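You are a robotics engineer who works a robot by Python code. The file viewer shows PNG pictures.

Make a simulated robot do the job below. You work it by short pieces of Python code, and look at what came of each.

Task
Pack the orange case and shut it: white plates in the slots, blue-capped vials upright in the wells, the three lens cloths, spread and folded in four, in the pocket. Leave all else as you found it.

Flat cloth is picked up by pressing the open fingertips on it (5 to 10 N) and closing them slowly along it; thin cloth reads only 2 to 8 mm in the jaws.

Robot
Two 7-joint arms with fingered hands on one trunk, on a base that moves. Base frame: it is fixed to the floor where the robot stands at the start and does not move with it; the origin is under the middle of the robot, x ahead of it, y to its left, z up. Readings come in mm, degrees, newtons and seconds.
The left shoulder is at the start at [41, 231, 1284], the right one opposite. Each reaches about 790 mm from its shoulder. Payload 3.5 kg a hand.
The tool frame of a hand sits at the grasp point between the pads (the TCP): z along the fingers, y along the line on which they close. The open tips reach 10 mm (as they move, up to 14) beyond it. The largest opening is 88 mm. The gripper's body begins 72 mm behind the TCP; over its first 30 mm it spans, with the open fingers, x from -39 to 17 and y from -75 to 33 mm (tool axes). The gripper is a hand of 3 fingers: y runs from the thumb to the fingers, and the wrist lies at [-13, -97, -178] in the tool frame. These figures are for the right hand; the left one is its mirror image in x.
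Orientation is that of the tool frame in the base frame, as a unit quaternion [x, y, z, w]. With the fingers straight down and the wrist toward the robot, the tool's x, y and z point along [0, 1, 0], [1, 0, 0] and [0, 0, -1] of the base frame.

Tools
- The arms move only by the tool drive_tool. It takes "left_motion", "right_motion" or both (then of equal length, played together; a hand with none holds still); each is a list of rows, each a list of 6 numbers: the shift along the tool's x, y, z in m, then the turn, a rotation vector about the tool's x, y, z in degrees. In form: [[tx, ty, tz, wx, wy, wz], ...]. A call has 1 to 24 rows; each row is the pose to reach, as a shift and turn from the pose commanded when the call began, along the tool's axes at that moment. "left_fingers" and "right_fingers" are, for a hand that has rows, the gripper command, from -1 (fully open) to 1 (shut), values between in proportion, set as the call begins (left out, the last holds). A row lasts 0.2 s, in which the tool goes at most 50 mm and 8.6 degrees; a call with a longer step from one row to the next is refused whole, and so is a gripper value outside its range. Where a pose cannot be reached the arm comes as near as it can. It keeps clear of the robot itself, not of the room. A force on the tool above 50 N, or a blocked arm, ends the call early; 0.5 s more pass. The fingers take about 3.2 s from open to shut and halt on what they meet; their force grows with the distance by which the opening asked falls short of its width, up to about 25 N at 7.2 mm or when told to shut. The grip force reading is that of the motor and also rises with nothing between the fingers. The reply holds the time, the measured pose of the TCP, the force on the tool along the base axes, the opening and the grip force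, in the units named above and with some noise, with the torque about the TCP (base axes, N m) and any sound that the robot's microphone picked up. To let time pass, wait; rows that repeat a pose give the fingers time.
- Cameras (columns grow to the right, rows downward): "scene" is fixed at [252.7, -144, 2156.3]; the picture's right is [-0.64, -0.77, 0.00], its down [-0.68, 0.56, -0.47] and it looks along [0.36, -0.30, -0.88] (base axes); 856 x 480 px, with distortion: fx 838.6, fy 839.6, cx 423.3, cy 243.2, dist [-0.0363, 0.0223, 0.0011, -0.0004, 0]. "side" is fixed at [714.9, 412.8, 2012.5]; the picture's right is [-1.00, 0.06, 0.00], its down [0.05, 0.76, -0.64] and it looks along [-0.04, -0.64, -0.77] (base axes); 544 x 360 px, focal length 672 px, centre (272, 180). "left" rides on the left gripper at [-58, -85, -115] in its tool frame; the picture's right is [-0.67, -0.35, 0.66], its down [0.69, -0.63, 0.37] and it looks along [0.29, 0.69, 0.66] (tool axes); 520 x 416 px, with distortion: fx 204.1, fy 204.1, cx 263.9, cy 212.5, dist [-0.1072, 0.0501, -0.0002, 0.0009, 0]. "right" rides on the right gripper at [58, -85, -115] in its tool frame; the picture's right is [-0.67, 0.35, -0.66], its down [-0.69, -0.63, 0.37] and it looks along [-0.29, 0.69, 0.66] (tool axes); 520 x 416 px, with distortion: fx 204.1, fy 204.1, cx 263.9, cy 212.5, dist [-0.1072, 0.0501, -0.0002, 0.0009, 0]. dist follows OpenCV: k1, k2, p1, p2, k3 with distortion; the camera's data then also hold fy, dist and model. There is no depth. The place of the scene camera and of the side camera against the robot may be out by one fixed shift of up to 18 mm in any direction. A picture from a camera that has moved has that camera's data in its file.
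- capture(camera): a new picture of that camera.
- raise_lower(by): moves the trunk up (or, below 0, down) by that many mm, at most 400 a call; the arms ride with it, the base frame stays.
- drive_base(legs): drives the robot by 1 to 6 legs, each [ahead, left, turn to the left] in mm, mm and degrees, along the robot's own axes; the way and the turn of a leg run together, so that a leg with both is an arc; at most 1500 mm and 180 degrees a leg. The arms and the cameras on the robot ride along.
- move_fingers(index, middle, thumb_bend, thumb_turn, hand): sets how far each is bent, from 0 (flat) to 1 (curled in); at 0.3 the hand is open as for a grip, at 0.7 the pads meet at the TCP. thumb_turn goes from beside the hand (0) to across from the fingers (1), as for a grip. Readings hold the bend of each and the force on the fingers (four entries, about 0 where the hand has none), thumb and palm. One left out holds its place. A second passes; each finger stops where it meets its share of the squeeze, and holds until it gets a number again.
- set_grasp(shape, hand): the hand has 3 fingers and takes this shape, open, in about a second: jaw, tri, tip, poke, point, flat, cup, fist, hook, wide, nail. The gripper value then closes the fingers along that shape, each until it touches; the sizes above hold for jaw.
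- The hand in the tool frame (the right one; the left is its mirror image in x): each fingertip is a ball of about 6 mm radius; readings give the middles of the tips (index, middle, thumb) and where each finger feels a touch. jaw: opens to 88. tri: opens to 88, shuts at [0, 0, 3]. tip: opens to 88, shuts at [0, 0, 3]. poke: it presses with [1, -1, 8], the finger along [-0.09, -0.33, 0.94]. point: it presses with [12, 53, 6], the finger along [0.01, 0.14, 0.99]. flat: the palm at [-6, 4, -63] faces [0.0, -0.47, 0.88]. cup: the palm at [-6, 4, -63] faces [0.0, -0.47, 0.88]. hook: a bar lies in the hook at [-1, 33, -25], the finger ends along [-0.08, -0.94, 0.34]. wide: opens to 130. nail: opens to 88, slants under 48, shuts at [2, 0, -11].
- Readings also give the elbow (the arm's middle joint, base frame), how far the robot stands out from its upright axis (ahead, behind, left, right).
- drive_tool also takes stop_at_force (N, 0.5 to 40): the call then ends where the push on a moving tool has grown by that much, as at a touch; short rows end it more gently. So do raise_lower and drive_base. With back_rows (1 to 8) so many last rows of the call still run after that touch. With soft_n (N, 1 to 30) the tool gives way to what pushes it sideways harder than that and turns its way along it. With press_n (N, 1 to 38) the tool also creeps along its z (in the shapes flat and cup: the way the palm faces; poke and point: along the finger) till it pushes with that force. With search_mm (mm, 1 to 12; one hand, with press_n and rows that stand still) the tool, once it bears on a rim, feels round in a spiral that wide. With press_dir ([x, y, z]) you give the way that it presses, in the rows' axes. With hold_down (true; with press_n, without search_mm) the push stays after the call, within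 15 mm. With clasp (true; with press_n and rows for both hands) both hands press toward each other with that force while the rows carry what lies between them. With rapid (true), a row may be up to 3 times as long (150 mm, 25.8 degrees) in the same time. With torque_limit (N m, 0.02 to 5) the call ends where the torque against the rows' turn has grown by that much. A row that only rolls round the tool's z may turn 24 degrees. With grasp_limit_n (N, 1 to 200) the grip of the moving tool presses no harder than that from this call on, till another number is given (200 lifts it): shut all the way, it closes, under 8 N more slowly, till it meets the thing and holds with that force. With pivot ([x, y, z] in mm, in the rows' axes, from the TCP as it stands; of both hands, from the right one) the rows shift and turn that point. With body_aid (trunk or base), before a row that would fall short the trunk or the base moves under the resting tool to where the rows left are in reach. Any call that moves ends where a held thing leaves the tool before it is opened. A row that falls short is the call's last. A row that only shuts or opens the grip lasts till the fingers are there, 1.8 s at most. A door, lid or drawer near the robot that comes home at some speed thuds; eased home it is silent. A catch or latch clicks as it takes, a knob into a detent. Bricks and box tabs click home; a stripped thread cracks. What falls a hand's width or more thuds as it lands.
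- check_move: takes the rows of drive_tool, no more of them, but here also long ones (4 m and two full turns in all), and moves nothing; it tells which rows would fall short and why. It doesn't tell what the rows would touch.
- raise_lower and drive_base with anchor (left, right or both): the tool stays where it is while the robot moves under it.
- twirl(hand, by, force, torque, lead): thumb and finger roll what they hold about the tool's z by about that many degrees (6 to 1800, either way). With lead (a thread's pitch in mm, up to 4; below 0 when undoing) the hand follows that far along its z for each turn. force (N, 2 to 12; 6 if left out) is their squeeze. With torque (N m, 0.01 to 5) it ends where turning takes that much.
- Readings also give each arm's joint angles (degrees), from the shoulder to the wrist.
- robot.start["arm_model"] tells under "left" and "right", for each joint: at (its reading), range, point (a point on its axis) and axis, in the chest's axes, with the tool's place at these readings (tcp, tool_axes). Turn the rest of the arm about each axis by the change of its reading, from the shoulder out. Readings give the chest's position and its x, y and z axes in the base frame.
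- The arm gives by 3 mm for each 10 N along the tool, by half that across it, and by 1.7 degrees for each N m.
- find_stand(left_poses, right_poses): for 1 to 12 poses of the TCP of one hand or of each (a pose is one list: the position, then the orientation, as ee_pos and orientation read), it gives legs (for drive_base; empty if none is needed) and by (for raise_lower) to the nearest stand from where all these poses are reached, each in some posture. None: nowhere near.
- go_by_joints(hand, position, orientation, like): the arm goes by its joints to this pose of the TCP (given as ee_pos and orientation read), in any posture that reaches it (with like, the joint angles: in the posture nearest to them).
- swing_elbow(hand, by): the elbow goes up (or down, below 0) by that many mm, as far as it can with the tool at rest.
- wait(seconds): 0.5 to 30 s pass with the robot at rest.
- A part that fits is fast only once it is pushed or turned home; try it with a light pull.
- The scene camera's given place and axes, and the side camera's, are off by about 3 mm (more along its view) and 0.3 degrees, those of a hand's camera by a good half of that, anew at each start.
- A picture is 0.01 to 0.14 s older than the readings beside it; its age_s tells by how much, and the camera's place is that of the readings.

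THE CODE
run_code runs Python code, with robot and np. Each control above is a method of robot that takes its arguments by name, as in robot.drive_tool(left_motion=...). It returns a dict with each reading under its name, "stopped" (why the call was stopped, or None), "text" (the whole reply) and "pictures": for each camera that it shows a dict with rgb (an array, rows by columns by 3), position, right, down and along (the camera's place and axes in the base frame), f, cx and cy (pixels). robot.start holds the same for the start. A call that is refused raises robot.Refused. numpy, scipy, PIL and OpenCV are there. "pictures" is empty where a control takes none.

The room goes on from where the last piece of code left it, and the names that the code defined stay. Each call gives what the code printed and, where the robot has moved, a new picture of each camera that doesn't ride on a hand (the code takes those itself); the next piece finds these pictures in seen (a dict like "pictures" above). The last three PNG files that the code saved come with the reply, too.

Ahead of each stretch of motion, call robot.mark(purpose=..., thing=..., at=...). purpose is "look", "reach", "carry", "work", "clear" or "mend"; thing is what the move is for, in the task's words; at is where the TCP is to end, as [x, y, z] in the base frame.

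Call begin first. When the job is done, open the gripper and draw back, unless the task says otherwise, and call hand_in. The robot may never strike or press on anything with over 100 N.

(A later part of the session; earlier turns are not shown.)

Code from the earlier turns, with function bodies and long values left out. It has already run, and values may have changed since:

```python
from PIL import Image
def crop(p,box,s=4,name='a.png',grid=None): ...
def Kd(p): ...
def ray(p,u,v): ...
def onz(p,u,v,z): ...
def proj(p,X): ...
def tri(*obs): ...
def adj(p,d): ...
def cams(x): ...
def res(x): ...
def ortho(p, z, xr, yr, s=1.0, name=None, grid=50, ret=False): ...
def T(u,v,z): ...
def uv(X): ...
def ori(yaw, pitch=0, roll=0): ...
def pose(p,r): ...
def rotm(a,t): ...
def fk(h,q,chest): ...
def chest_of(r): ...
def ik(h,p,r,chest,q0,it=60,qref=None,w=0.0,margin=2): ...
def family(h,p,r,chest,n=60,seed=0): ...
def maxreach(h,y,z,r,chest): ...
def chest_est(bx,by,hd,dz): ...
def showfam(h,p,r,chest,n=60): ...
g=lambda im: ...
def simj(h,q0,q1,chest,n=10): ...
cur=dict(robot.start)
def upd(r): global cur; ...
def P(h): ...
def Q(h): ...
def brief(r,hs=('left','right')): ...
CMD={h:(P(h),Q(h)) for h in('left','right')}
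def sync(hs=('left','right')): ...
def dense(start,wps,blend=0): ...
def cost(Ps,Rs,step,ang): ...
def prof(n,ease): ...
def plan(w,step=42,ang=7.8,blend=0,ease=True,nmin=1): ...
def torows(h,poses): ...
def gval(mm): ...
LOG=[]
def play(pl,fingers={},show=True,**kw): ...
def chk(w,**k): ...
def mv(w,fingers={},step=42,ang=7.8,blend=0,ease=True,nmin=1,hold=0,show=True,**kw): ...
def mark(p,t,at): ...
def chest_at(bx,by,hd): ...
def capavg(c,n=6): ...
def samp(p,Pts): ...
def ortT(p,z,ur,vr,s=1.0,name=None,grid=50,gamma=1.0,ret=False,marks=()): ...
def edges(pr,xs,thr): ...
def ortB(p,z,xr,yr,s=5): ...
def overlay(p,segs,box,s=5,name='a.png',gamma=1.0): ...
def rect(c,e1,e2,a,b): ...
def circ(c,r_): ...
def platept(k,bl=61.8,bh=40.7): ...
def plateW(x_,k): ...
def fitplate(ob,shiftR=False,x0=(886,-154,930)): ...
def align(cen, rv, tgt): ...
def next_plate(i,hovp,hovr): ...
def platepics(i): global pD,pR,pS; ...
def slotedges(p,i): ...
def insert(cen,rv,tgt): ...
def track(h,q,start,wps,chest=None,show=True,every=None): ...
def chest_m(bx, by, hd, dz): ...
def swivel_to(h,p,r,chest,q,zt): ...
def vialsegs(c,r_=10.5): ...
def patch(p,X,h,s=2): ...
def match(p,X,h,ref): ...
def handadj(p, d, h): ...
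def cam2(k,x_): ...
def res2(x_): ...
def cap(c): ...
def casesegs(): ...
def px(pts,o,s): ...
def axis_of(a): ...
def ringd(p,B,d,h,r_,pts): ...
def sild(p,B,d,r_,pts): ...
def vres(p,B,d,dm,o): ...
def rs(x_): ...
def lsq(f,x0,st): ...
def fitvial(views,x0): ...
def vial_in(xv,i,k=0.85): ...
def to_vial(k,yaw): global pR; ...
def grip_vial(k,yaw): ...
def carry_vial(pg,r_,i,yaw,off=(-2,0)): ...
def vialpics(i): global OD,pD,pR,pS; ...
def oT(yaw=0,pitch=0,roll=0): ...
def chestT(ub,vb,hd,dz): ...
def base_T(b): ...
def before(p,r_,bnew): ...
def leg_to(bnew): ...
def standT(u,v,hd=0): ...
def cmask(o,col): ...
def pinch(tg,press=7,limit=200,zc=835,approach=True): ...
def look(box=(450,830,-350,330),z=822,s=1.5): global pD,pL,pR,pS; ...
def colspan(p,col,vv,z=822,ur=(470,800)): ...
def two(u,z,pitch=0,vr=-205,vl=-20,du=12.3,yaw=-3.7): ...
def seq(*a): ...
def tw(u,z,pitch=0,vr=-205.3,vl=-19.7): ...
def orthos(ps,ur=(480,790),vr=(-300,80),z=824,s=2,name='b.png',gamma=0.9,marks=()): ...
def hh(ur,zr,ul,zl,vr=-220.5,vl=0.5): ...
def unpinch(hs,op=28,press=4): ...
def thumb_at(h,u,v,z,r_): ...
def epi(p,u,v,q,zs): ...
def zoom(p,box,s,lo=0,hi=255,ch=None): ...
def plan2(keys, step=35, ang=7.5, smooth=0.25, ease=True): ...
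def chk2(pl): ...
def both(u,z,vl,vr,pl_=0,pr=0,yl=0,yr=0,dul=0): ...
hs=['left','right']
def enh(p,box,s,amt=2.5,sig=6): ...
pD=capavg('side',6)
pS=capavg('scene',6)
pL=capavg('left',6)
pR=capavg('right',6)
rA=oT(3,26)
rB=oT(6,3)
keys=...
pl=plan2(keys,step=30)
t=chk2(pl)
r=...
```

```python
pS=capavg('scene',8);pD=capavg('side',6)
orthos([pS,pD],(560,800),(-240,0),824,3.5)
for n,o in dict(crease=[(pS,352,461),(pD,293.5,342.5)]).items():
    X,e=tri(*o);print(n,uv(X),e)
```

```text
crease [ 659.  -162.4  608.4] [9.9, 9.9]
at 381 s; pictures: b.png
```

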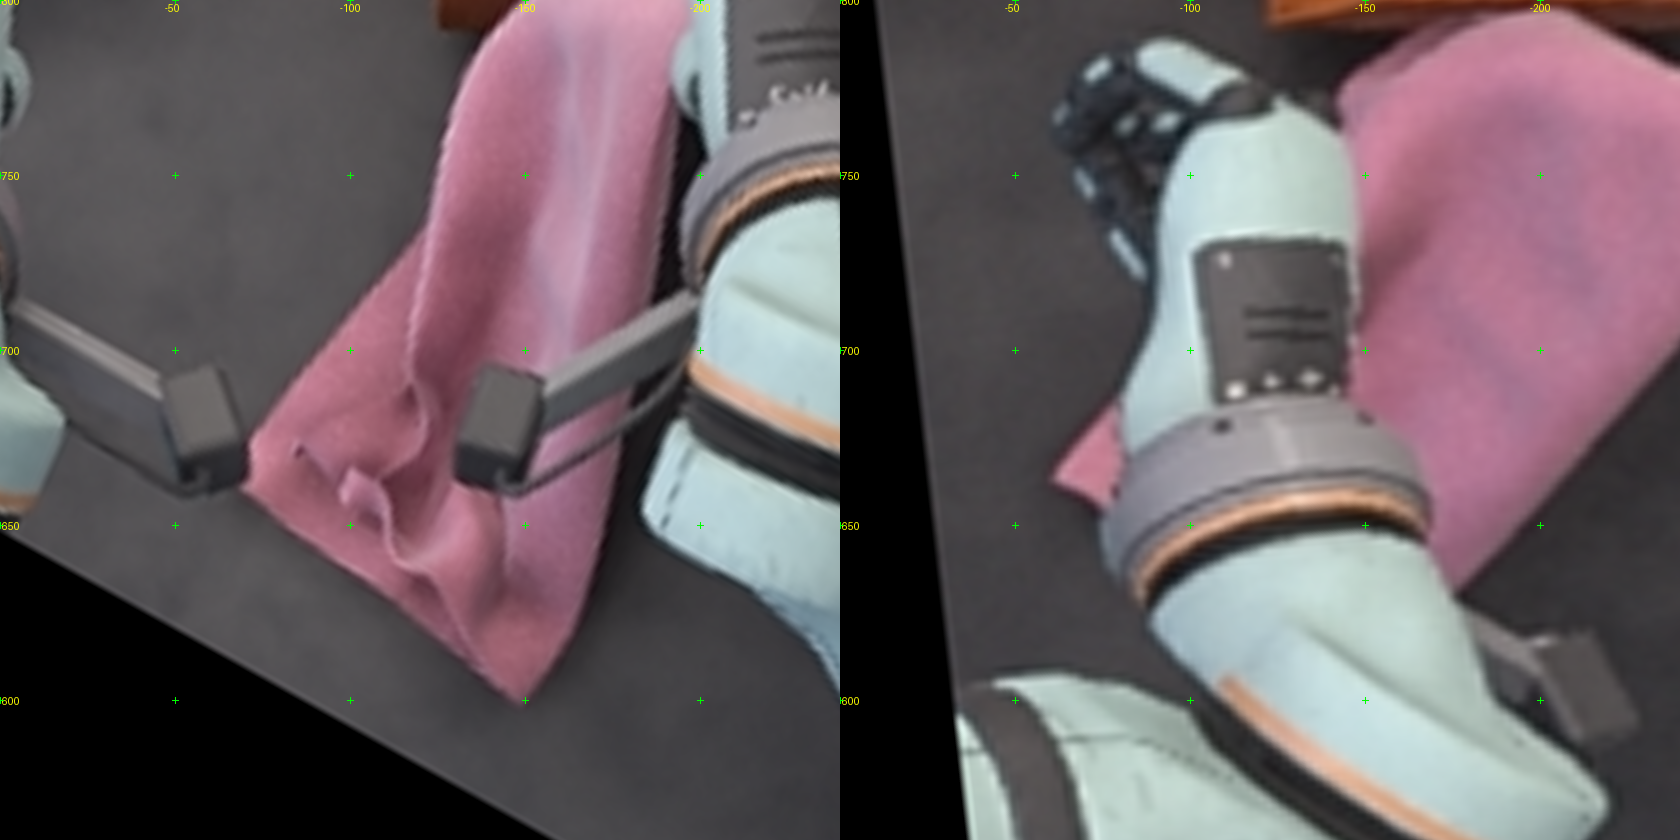

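```python
rA=oT(-24,0)
mark('mend','pink lens cloth',T(622,-158,836))
keys=[{'left':(T(680,-60,930),oT(-14,10)),'right':(T(742,-215,965),oT(0,6))},{'left':(T(618,-130,885),oT(-22,2)),'right':(T(738,-232,950),oT(4,0))},{'left':(T(616,-152,862),rA),'right':(T(738,-234,948),oT(4,0))}]
for h in hs: track(h,cur[h+'_joint angles'],CMD[h],[k[h] for k in keys])
pl=plan2(keys,step=35);t=chk2(pl);print(t)
if 'every row' in t:
    r=play(pl,{'left':gval(28)});look()
    orthos([pL,pR,pS,pD],(560,760),(-260,-40),824,3,marks=[(622,-158)])
```

```text
[680. -60. 930.] q [ 87.  22. -76.  93.  60. -90. 109.] err 0.1 el [ 523.  267. 1113.] wr [ 560.  -17. 1088.]
[ 618. -130.  885.] q [ 86.  10. -79.  85.  64. -88. 104.] err 0.1 el [ 513.  205. 1092.] wr [ 527.  -80. 1059.]
[ 616. -152.  862.] q [ 85.   4. -80.  77.  64. -83.  98.] err 0.0 el [ 504.  182. 1082.] wr [ 533. -101. 1040.]
min elbow v 181.7
[ 742. -215.  965.] q [  47.   46.  -20.  104.   66. -101.   68.] err 0.0 el [ 419. -384. 1011.] wr [ 627. -228. 1132.]
[ 738. -232.  950.] q [  47.   47.  -20.   99.   73. -101.   61.] err 0.0 el [ 417. -391. 1017.] wr [ 642. -251. 1128.]
[ 738. -234.  948.] q [  47.   47.  -20.   99.   73. -100.   61.] err 0.0 el [ 416. -392. 1016.] wr [ 642. -253. 1126.]
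min elbow v -391.8
every row is in reach sep [188, 177, 170, 166, 165, 167, 169, 170]
t=383.0 stopped=None
 left [579.1, -256.8, 860.9] uv=[ 614.9 -152.3  860.9] yaw,roll,pitch=[-33.9  -0.1  -0.1] F=[5.7, -0.5, -0.6] gap=30.0 gf=0.1 ff=[0.0, 0.0, 0.1, 0.1, 0.0, 0.0]
    q=[85.8, 5.1, -80.1, 78.5, 63.8, -82.9, 99.5] elbow_uv=[ 503.  183. 1086.]
 right [686.1, -358.2, 946.7] uv=[ 737.9 -233.6  946.7] yaw,roll,pitch=[-6.   0.2  0.3] F=[-0.9, 1.4, -0.2] gap=0.0 gf=10.1 ff=[0.1, 0.0, 0.1, 0.0, 0.0, 0.0]
    q=[47.0, 47.6, -19.9, 99.5, 72.9, -100.2, 61.2] elbow_uv=[ 413. -393. 1017.]
  * left joints allow a turn about the tool's z of: [100.0, -40.0]
  * right joints allow a turn about the tool's z of: [60.0, -120.0]
at 383 s; pictures: scene, side, a.png, b.png
```

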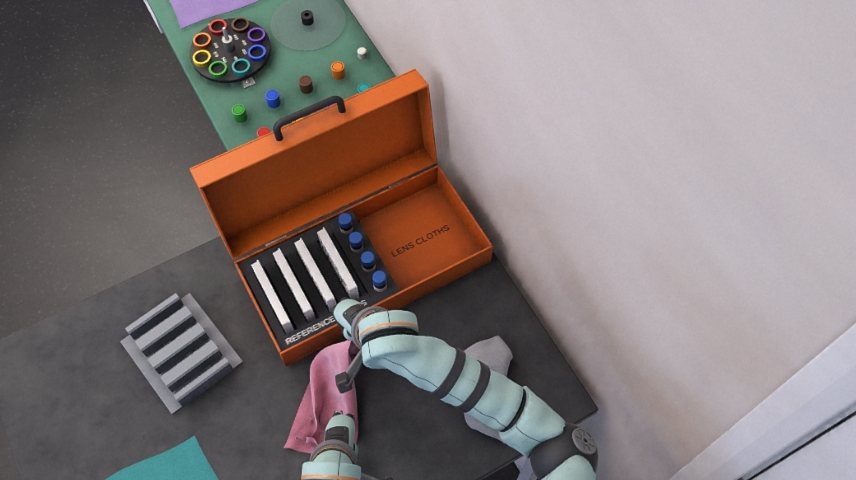

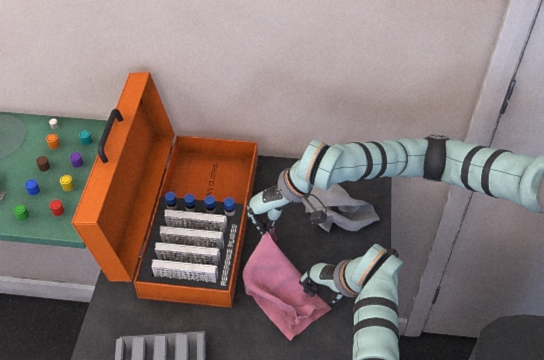

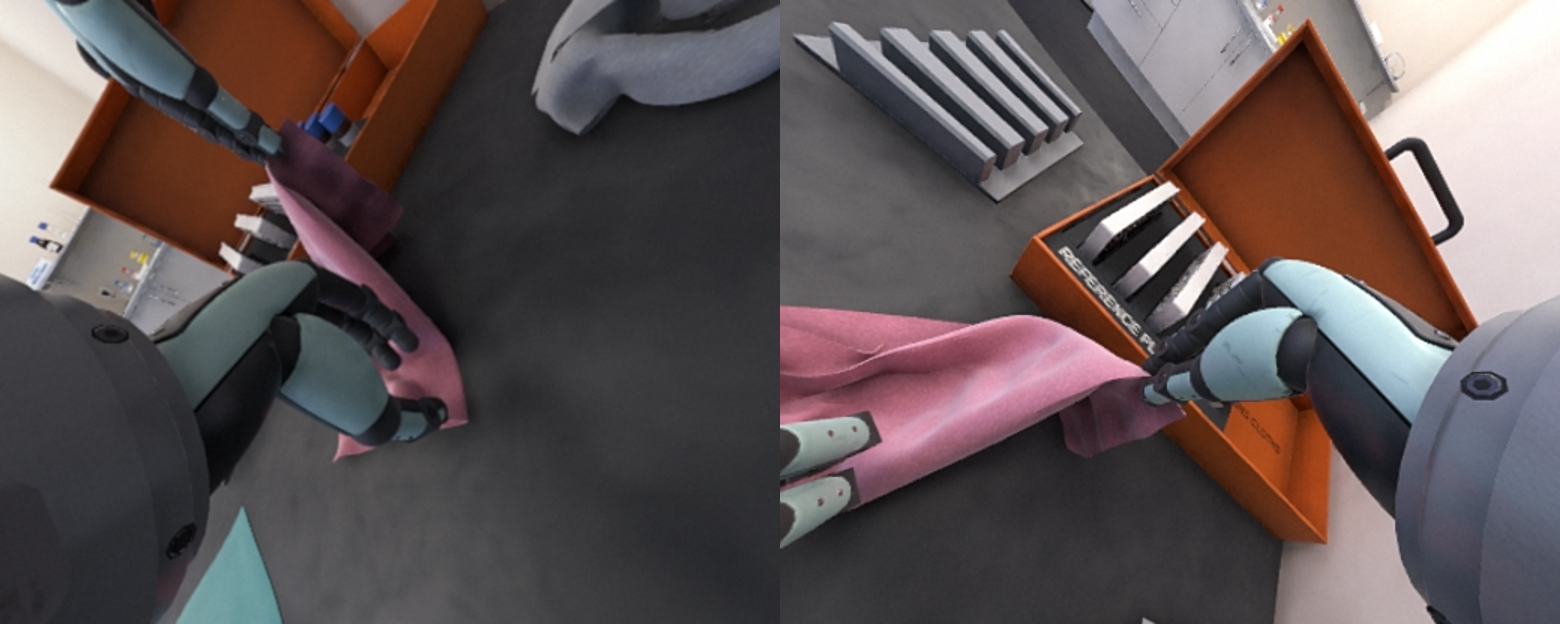

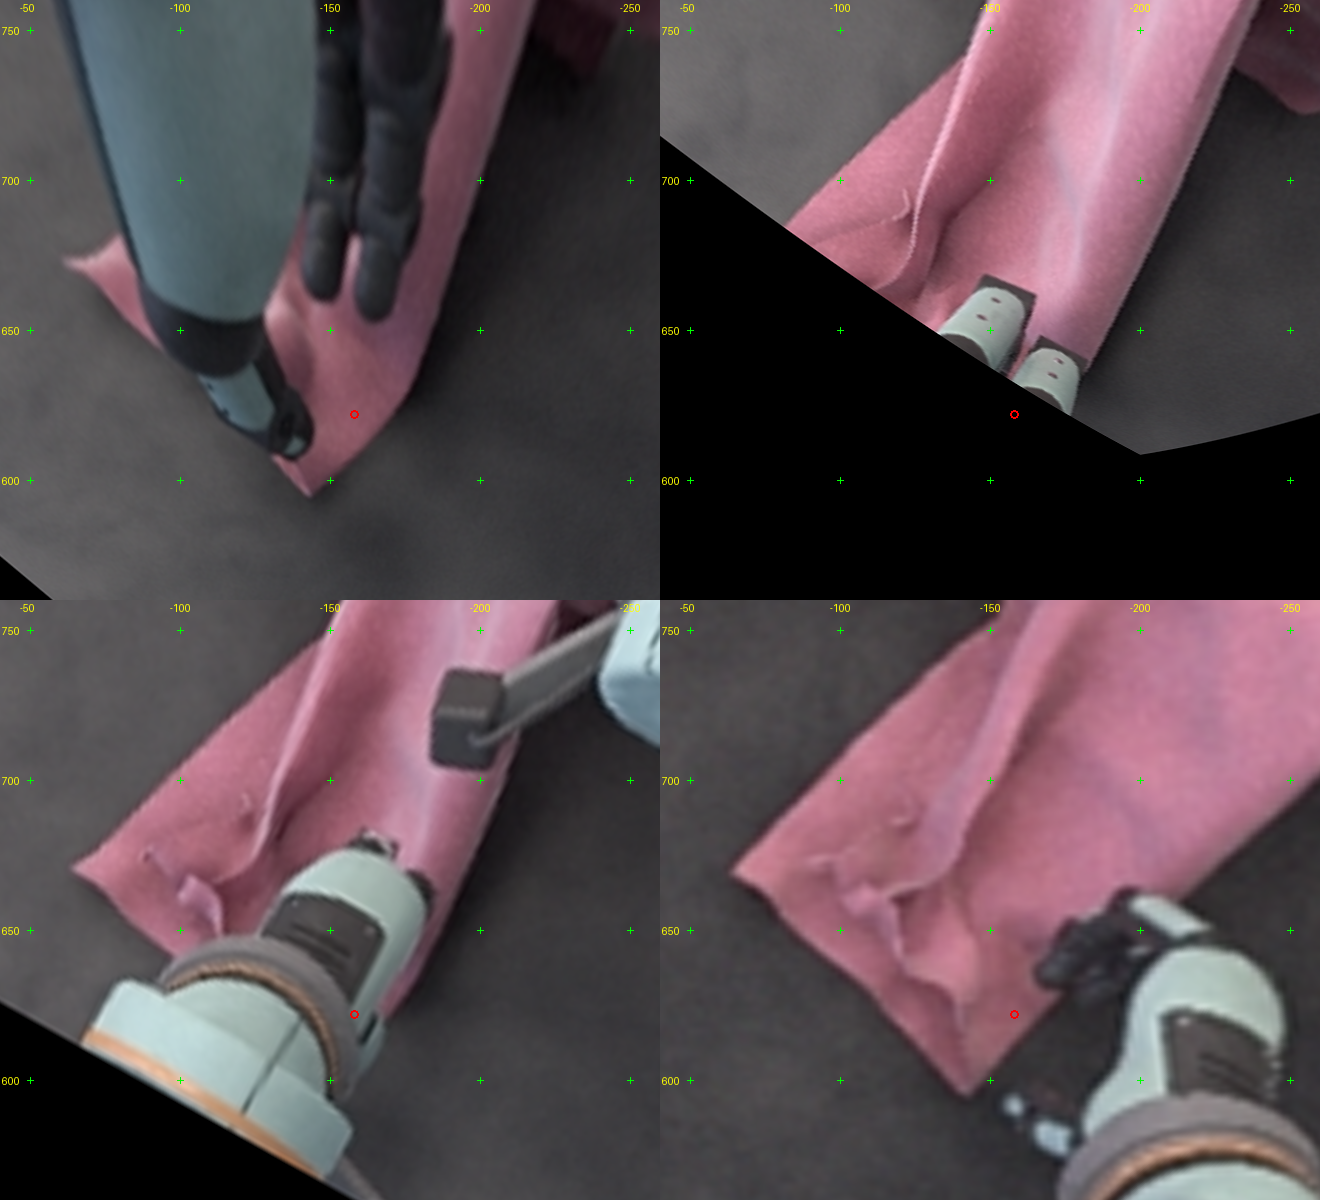

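```python
rA=oT(-38,0)
r=mv({'left':[(T(618,-156,835),rA)]},step=16,show=False)
r=pinch({'left':CMD['left']},press=6,limit=10,approach=False)
print(r['left_grip_force'])
keys=[{'left':(T(620,-150,862),rA),'right':(T(738,-234,950),oT(4,0))},{'left':(T(665,-70,925),oT(-60,0)),'right':(T(742,-220,965),oT(2,8))},{'left':(T(742,-12,975),oT(-75,0)),'right':(T(745,-205,975),oT(0,20))}]
for h in hs: track(h,cur[h+'_joint angles'],CMD[h],[k[h] for k in keys])
pl=plan2(keys,step=30);t=chk2(pl);print(t)
if 'every row' in t and r['left_grip_force']>8:
    r=play(pl);look()
    im=Image.new('RGB',(1600,800));im.paste(enh(pD,(225,215,325,360),5.5,1.5,4),(0,0));im.paste(enh(pS,(175,320,385,480),5,1.5,4),(550,0));im.save('b.png')
```

```text
t=384.9 stopped=None
 left [581.3, -262.0, 830.4] uv=[ 618.  -157.1  830.4] yaw,roll,pitch=[-48.1  -0.2   0.4] F=[5.6, -2.0, 7.9] gap=20.8 gf=1.2 ff=[0.1, 0.1, 0.0, 0.1, 0.0, 0.0]
    q=[82.5, 5.9, -81.9, 74.9, 59.7, -66.9, 79.2] elbow_uv=[ 500.  193. 1069.]
  * left_mean force: [4.92, -1.52, 3.08]
  * right_mean force: [-0.97, 1.78, -0.5]
  * left joints allow a turn about the tool's z of: [80.0, -50.0]
{'left': [[-5.7, 15.6, 2.6], [8.6, 14.9, 2.7], [0.1, -13.5, 2.1]]}
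t=387.1 stopped=None
 left [582.0, -261.9, 829.5] uv=[ 618.6 -156.9  829.5] yaw,roll,pitch=[-48.1  -0.2   0.5] F=[5.4, -3.5, 6.9] gap=5.2 gf=9.8 ff=[0.1, 0.0, 0.0, 0.0, 0.0, 0.0]
    q=[82.4, 5.9, -81.9, 74.9, 59.5, -66.8, 79.2] elbow_uv=[ 500.  193. 1069.]
  * left_mean force: [5.32, -3.08, 5.78]
  * right_mean force: [-1.96, 2.54, -1.82]
  * left joints allow a turn about the tool's z of: [80.0, -50.0]
{'left': [[-5.8, 4.8, 2.2], [10.1, 4.4, 2.3], [-0.7, -1.5, -0.3]]}
9.8
[ 620. -150.  862.] q [ 85.   8. -80.  78.  64. -70.  79.] err 0.1 el [ 509.  200. 1086.] wr [ 551.  -80. 1040.]
[665. -70. 925.] q [ 87.  26. -74.  84.  87. -60.  35.] err 0.0 el [ 523.  287. 1124.] wr [ 628.   20. 1103.]
[742. -12. 975.] q [ 88.  26. -63.  61. 117. -72.  -9.] err 0.0 el [ 525.  286. 1137.] wr [ 729.   85. 1153.]
min elbow v 190.9
[ 738. -234.  950.] q [  47.   48.  -20.   99.   73. -100.   61.] err 0.0 el [ 416. -392. 1018.] wr [ 642. -253. 1128.]
[ 742. -220.  965.] q [ 46.  47. -19. 104.  64. -97.  65.] err 0.1 el [ 410. -391. 1009.] wr [ 622. -237. 1128.]
[ 745. -205.  975.] q [ 41.  45. -20. 111.  48. -89.  68.] err 0.1 el [ 396. -388.  988.] wr [ 593. -218. 1109.]
min elbow v -392.3
every row is in reach sep [176, 168, 165, 166, 169, 172, 175, 181, 188, 193]
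t=388.3 stopped=stopped in row 4 (left hand): the held thing left the tool; the commanded pose is now the measured one
 left [606.6, -227.5, 883.2] uv=[ 636.9 -118.7  883.2] yaw,roll,pitch=[-56.4  -0.   -0.3] F=[3.8, -0.7, -0.5] gap=0.0 gf=6.0 ff=[0.0, 0.0, 0.0, 0.0, 0.0, 0.0]
    q=[85.7, 16.3, -77.8, 83.3, 70.3, -65.6, 64.7] elbow_uv=[ 518.  238. 1101.]
 right [688.1, -352.3, 955.3] uv=[ 738.8 -227.5  955.3] yaw,roll,pitch=[-6.5 -0.1  3. ] F=[0.3, 1.9, -1.0] gap=0.0 gf=9.4 ff=[0.0, 0.0, 0.1, 0.0, 0.0, 0.0]
    q=[46.6, 47.5, -19.6, 101.8, 70.4, -99.5, 62.7] elbow_uv=[ 412. -394. 1015.]
  * left joints allow a turn about the tool's z of: [80.0, -80.0]
  * right joints allow a turn about the tool's z of: [60.0, -130.0]
  * stopped in row 4 (left hand): the held thing left the tool; the commanded pose is now the measured one
at 389 s; pictures: scene, side, a.png, b.png
```

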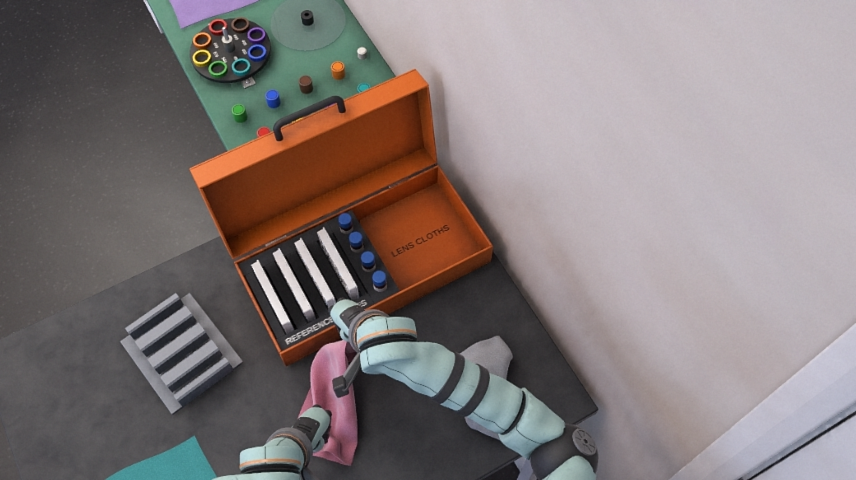

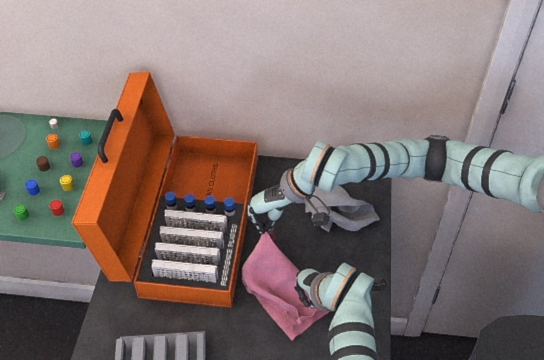

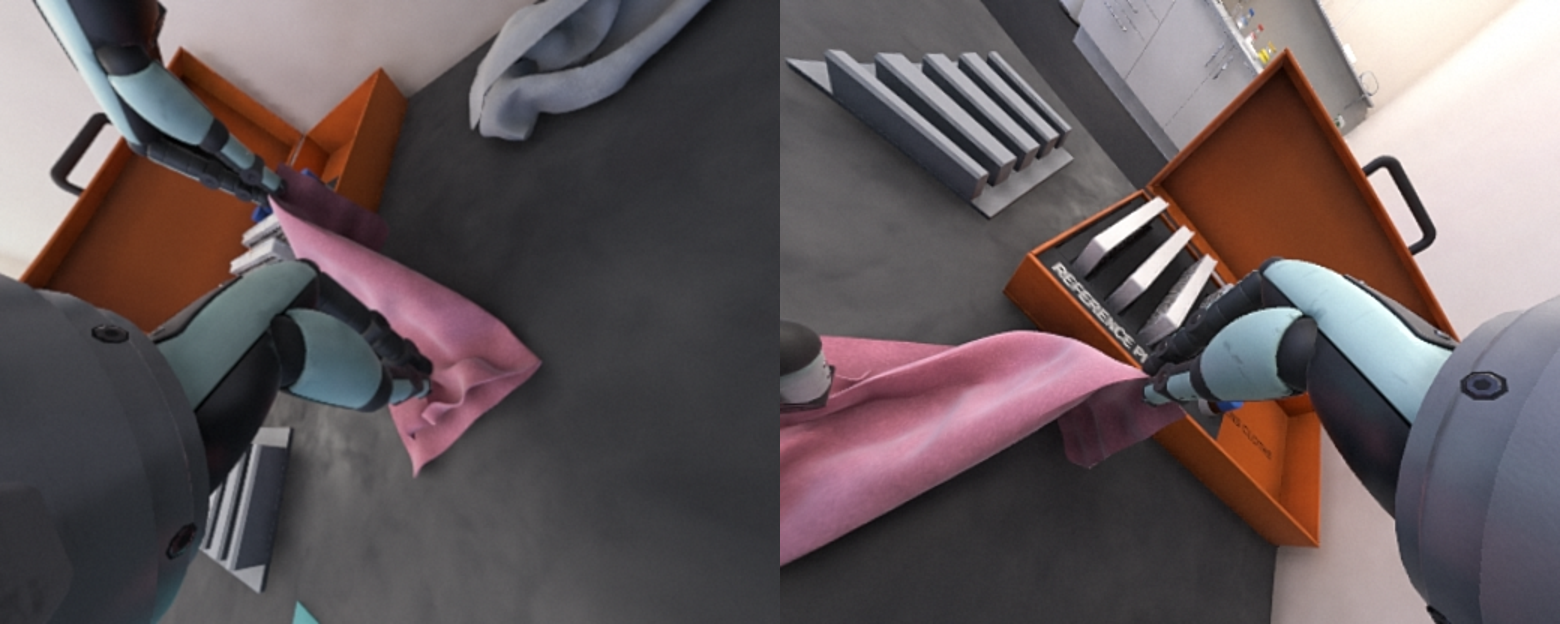

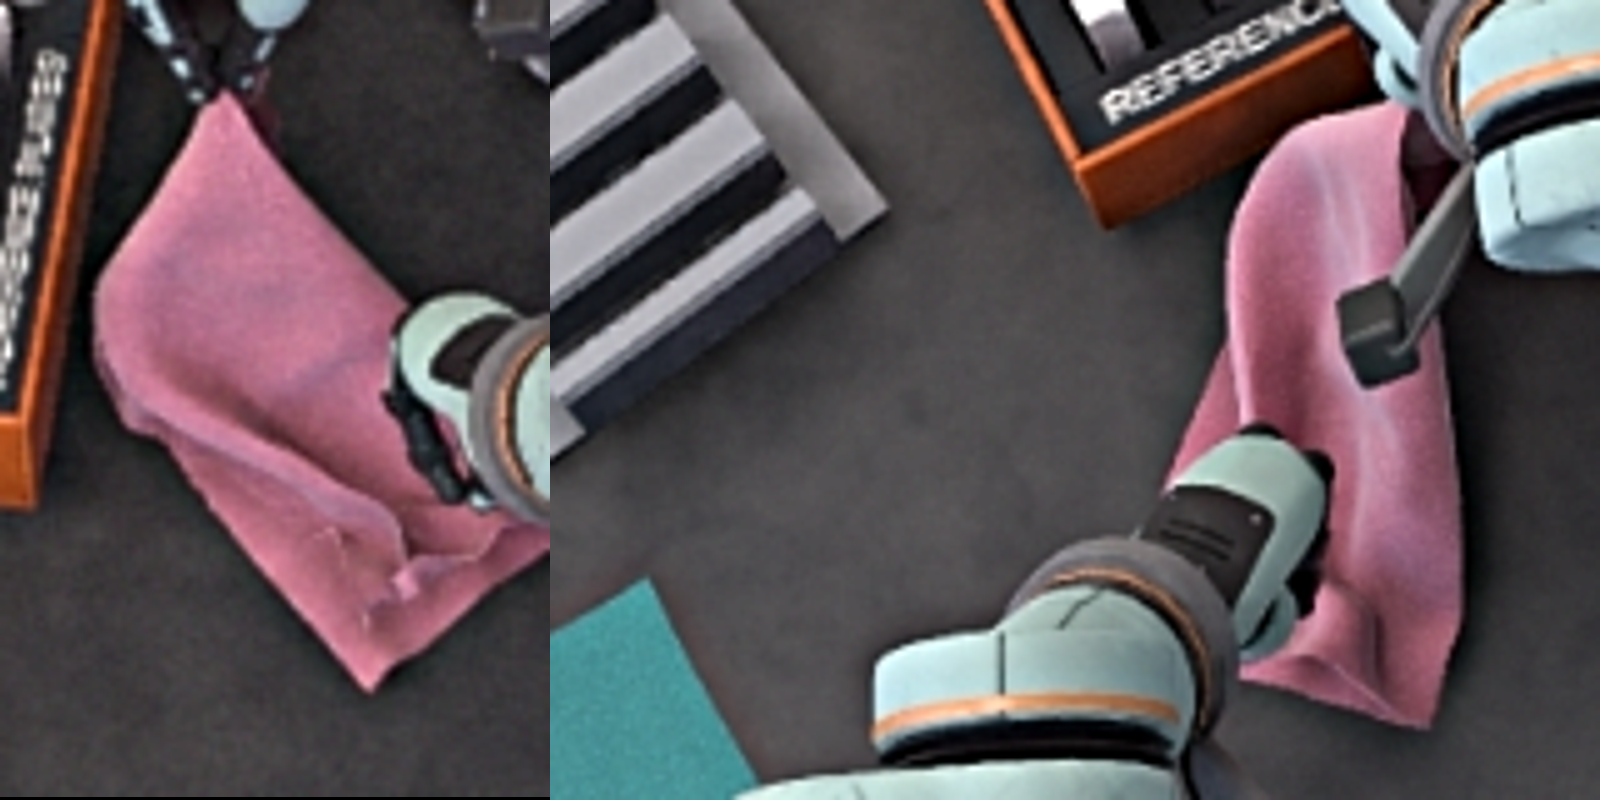

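```python
orthos([pL,pS],(560,720),(-220,-40),824,4,marks=[(624,-150)])
print(LOG[-1][:1500])
```

```text
time: 388.3
left_ee_pos: [606.6, -227.5, 883.2]
left_orientation: [0.957, 0.289, -0.001, -0.002]
left_wrist_force: [3.8, -0.7, -0.5]
left_moment: [-0.15, 0.31, -0.17]
left_finger_gap: 0.0
left_grip_force: 6.0
left_shape: jaw
left_bend: [0.68, 0.7, 0.7, 1.0]
left_finger forces: [0.0, 0.0, 0.0, 0.0, 0.0, 0.0]
left_fingertips: [[-5.1, 5.1, 4.0], [9.5, 2.5, 5.1], [-0.6, -4.4, 3.5]]
left_joint angles: [85.7, 16.3, -77.8, 83.3, 70.3, -65.6, 64.7]
left_elbow: [551.0, 145.0, 1101.0]
right_ee_pos: [688.1, -352.3, 955.3]
right_orientation: [0.746, 0.666, 0.017, 0.02]
right_wrist_force: [0.3, 1.9, -1.0]
right_moment: [-0.33, 0.18, -0.34]
right_finger_gap: 0.0
right_grip_force: 9.4
right_shape: jaw
right_bend: [0.7, 0.7, 0.32, 1.0]
right_finger forces: [0.0, 0.0, 0.1, 0.0, 0.0, 0.0]
right_fingertips: [[6.1, 2.9, 4.0], [-9.0, 2.1, 5.7], [-1.4, -6.5, 3.6]]
right_joint angles: [46.6, 47.5, -19.6, 101.8, 70.4, -99.5, 62.7]
right_elbow: [337.0, -459.0, 1015.0]
left joints allow a turn about the tool's z of: [80.0, -80.0]
right joints allow a turn about the tool's z of: [60.0, -130.0]
trunk travel left (down, up): [-232.0, 223.0]
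robot x, y, heading: [154.8, 0.5, -9.9]
stands out: [620.0, 240.0, 300.0, 500.0]
chest position: [168.5, -0.0, 1154.9]
chest axes: [[0.976, -0.1704, -0.1356], [0.172, 0.9851, 0.0004], [0.1335, -0.0237, 0.9908]]
stopped in row 4 (left hand): the held thing left the tool; the commanded pose is now the measured one
at 389 s; pictures: b.png
```

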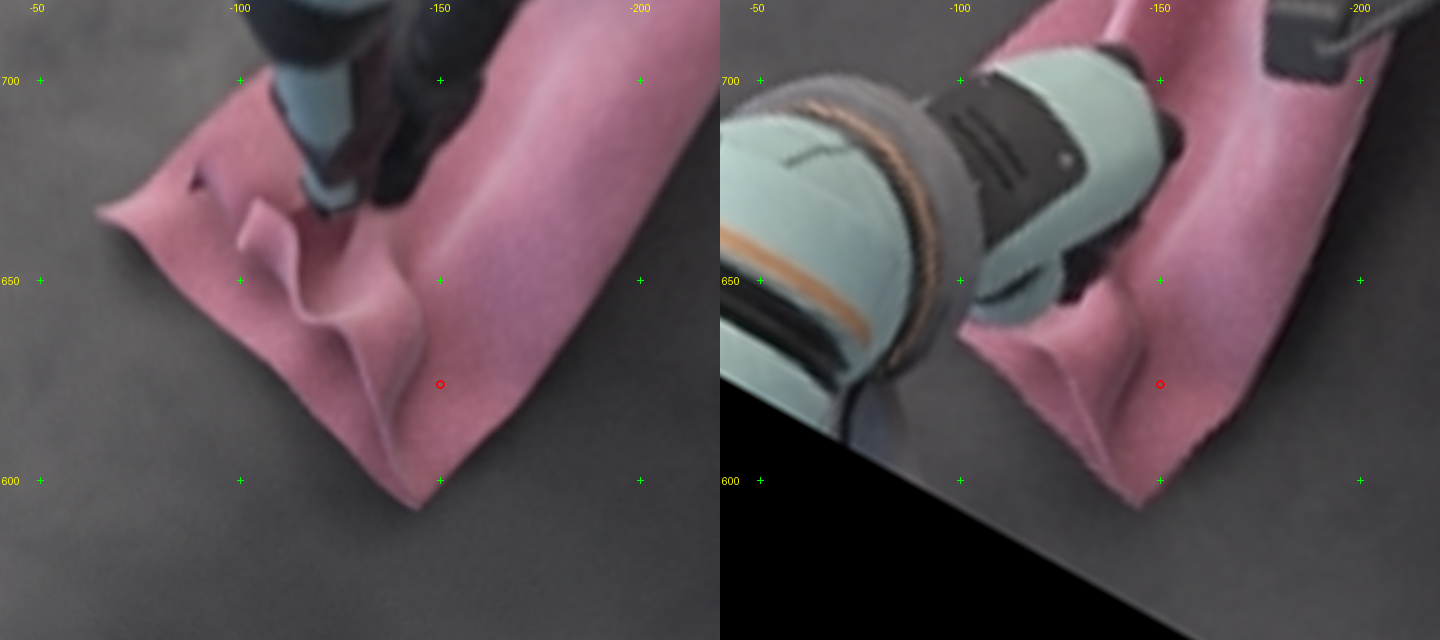

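```python
rA=oT(-43,0)
mark('reach','pink lens cloth',T(651,-126,836))
p0,r0=CMD['left']
pl=plan2([{'left':(T(648,-123,872),rA)},{'left':(T(651,-126,836),rA)}],step=12)
r=play({'left':[(p0,r0)]*2+pl['left']},{'left':gval(30)},grasp_limit_n=18)
r=pinch({'left':CMD['left']},press=6.5,limit=18,approach=False)
keys=[{'left':(T(648,-118,875),rA),'right':CMD['right']}]
r=play(plan2(keys,step=18));look()
im=Image.new('RGB',(1600,800));im.paste(enh(pD,(235,235,345,350),6.5,1.5,4),(0,0));im.paste(zoom({'rgb':g(pL['rgb'])},(200,150,400,340),4.2),(730,0));im.save('b.png')
```

```text
t=391.9 stopped=None
 left [618.8, -237.7, 835.7] uv=[ 650.7 -126.6  835.7] yaw,roll,pitch=[-53.    0.2   0.1] F=[4.7, 0.8, -2.1] gap=29.2 gf=0.0 ff=[0.0, 0.0, 0.0, 0.0, 0.0, 0.0]
    q=[81.6, 11.4, -79.6, 74.5, 63.6, -61.3, 64.8] elbow_uv=[ 507.  220. 1072.]
  * left joints allow a turn about the tool's z of: [70.0, -70.0]
t=393.6 stopped=None
 left [619.7, -238.1, 831.0] uv=[ 651.6 -126.9  831. ] yaw,roll,pitch=[-53.    0.1   0.4] F=[5.0, 1.6, 7.0] gap=30.4 gf=0.0 ff=[0.1, 0.0, 0.0, 0.0, 0.0, 0.0]
    q=[81.0, 11.0, -79.7, 73.6, 62.7, -60.3, 64.3] elbow_uv=[ 506.  220. 1069.]
  * left_mean force: [4.27, 1.18, 4.99]
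  * right_mean force: [-0.57, 3.12, -1.61]
  * left joints allow a turn about the tool's z of: [70.0, -70.0]
{'left': [[-4.8, 19.6, 3.8], [9.5, 20.8, 3.1], [-0.6, -20.8, 1.6]]}
t=397.0 stopped=None
 left [618.8, -237.7, 831.3] uv=[ 650.7 -126.6  831.3] yaw,roll,pitch=[-53.    0.2   0.2] F=[4.8, 1.1, 6.8] gap=0.0 gf=17.9 ff=[0.0, 0.0, 0.1, 0.0, 0.1, 0.0]
    q=[81.1, 11.0, -79.7, 73.7, 63.0, -60.7, 64.3] elbow_uv=[ 507.  219. 1069.]
  * left_mean force: [3.56, 1.09, 6.27]
  * right_mean force: [-0.04, 2.69, -2.03]
  * left joints allow a turn about the tool's z of: [70.0, -70.0]
{'left': [[-5.9, 0.8, 3.2], [7.5, 1.8, 4.7], [0.5, -7.9, 3.7]]}
t=398.2 stopped=None
 left [618.5, -228.8, 872.1] uv=[ 648.8 -117.9  872.1] yaw,roll,pitch=[-53.    0.1  -0.3] F=[3.0, -1.1, -2.2] gap=0.0 gf=17.8 ff=[0.1, 0.1, 0.0, 0.0, 0.0, 0.0]
    q=[84.2, 15.0, -77.2, 80.2, 68.2, -66.2, 66.4] elbow_uv=[ 515.  234. 1092.]
 right [688.0, -353.2, 955.0] uv=[ 738.9 -228.4  955. ] yaw,roll,pitch=[-6.5  0.1  3. ] F=[-1.4, 1.0, -1.0] gap=0.0 gf=9.9 ff=[0.1, 0.0, 0.1, 0.0, 0.0, 0.0]
    q=[46.6, 47.5, -19.6, 101.8, 70.5, -99.5, 62.7] elbow_uv=[ 412. -394. 1016.]
  * left joints allow a turn about the tool's z of: [80.0, -80.0]
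  * right joints allow a turn about the tool's z of: [60.0, -130.0]
at 399 s; pictures: scene, side, a.png, b.png
```

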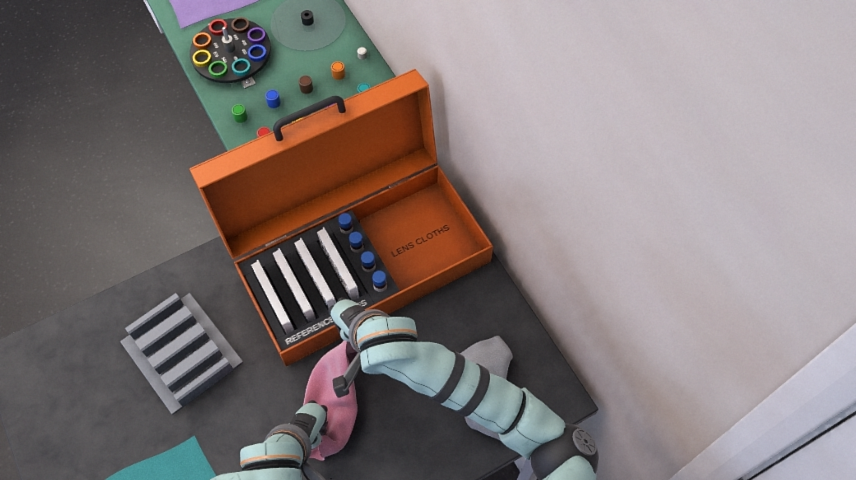

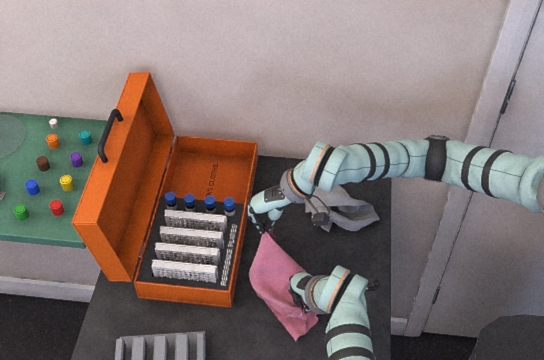

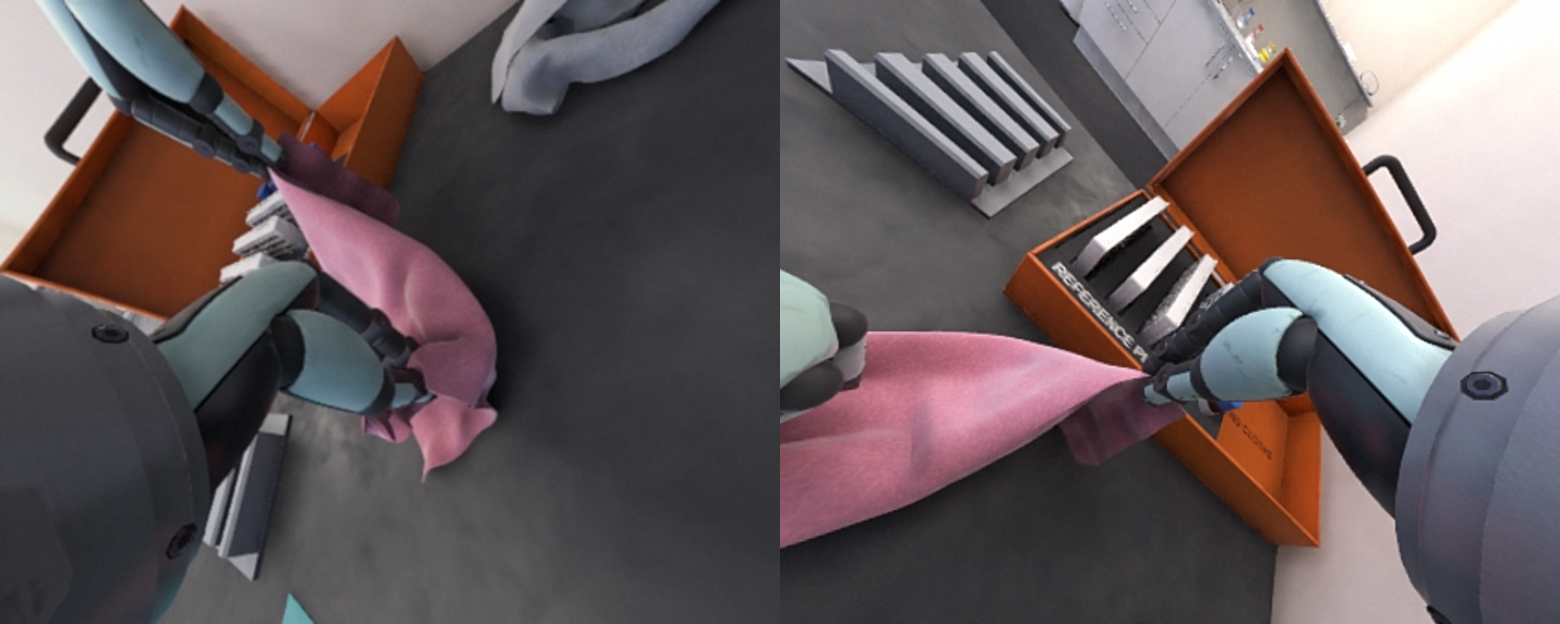

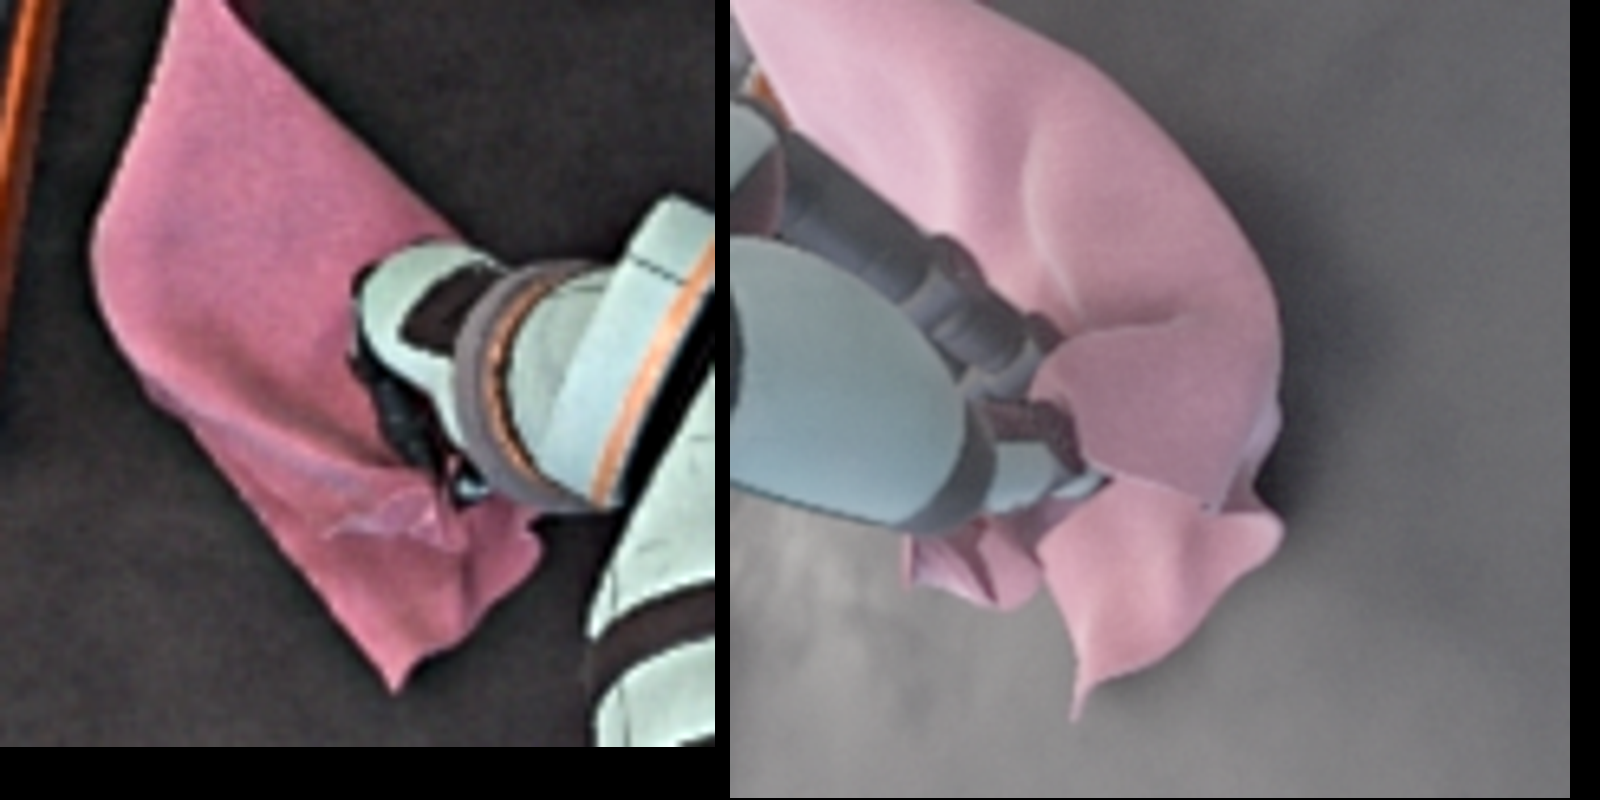

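```python
mark('mend','pink lens cloth',T(755,-208,962))
keys=[{'left':(T(680,-70,945),oT(-58,0)),'right':(T(742,-220,965),oT(2,6))},{'left':(T(750,-20,1030),oT(-76,0)),'right':(T(752,-205,968),oT(0,12))}]
for h in hs: track(h,cur[h+'_joint angles'],CMD[h],[k[h] for k in keys])
pl=plan2(keys,step=30);t=chk2(pl);print(t)
if 'every row' in t:
    r=play(pl);look()
    im=Image.new('RGB',(1600,800));im.paste(enh(pD,(225,215,325,360),5.5,1.5,4),(0,0));im.paste(enh(pS,(175,320,385,480),5,1.5,4),(550,0));im.save('b.png')
```

```text
[680. -70. 945.] q [ 88.  26. -71.  81.  89. -63.  35.] err 0.0 el [ 525.  282. 1129.] wr [ 639.   19. 1123.]
[ 750.  -20. 1030.] q [ 93.  24. -59.  55. 121. -80.  -8.] err 0.0 el [ 528.  267. 1163.] wr [ 739.   77. 1208.]
min elbow v 233.6
[ 742. -220.  965.] q [ 47.  47. -20. 103.  67. -99.  65.] err 0.0 el [ 416. -390. 1013.] wr [ 628. -237. 1132.]
[ 752. -205.  968.] q [ 46.  44. -21. 105.  57. -95.  68.] err 0.0 el [ 416. -380. 1002.] wr [ 620. -218. 1122.]
min elbow v -392.4
every row is in reach sep [160, 158, 159, 162, 166, 171, 180, 189, 195]
t=401.2 stopped=None
 left [736.1, -150.8, 1027.0] uv=[ 751.1  -20.7 1027. ] yaw,roll,pitch=[-86.   -0.1  -0. ] F=[0.1, -1.3, 0.0] gap=0.0 gf=17.9 ff=[0.0, 0.1, 0.0, 0.0, 0.0, 0.1]
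    q=[92.7, 24.3, -57.3, 55.5, 119.6, -80.4, -7.0] elbow_uv=[ 525.  268. 1160.]
 right [704.9, -333.3, 967.4] uv=[ 752.1 -205.8  967.4] yaw,roll,pitch=[-9.8  0.  11.9] F=[-1.2, 0.0, -0.4] gap=0.0 gf=10.2 ff=[0.1, 0.0, 0.0, 0.0, 0.0, 0.0]
    q=[46.0, 44.5, -20.9, 105.7, 58.0, -95.8, 67.8] elbow_uv=[ 414. -382. 1004.]
  * left joints allow a turn about the tool's z of: [20.0, -130.0]
  * right joints allow a turn about the tool's z of: [130.0, -280.0]
at 402 s; pictures: scene, side, a.png, b.png
```

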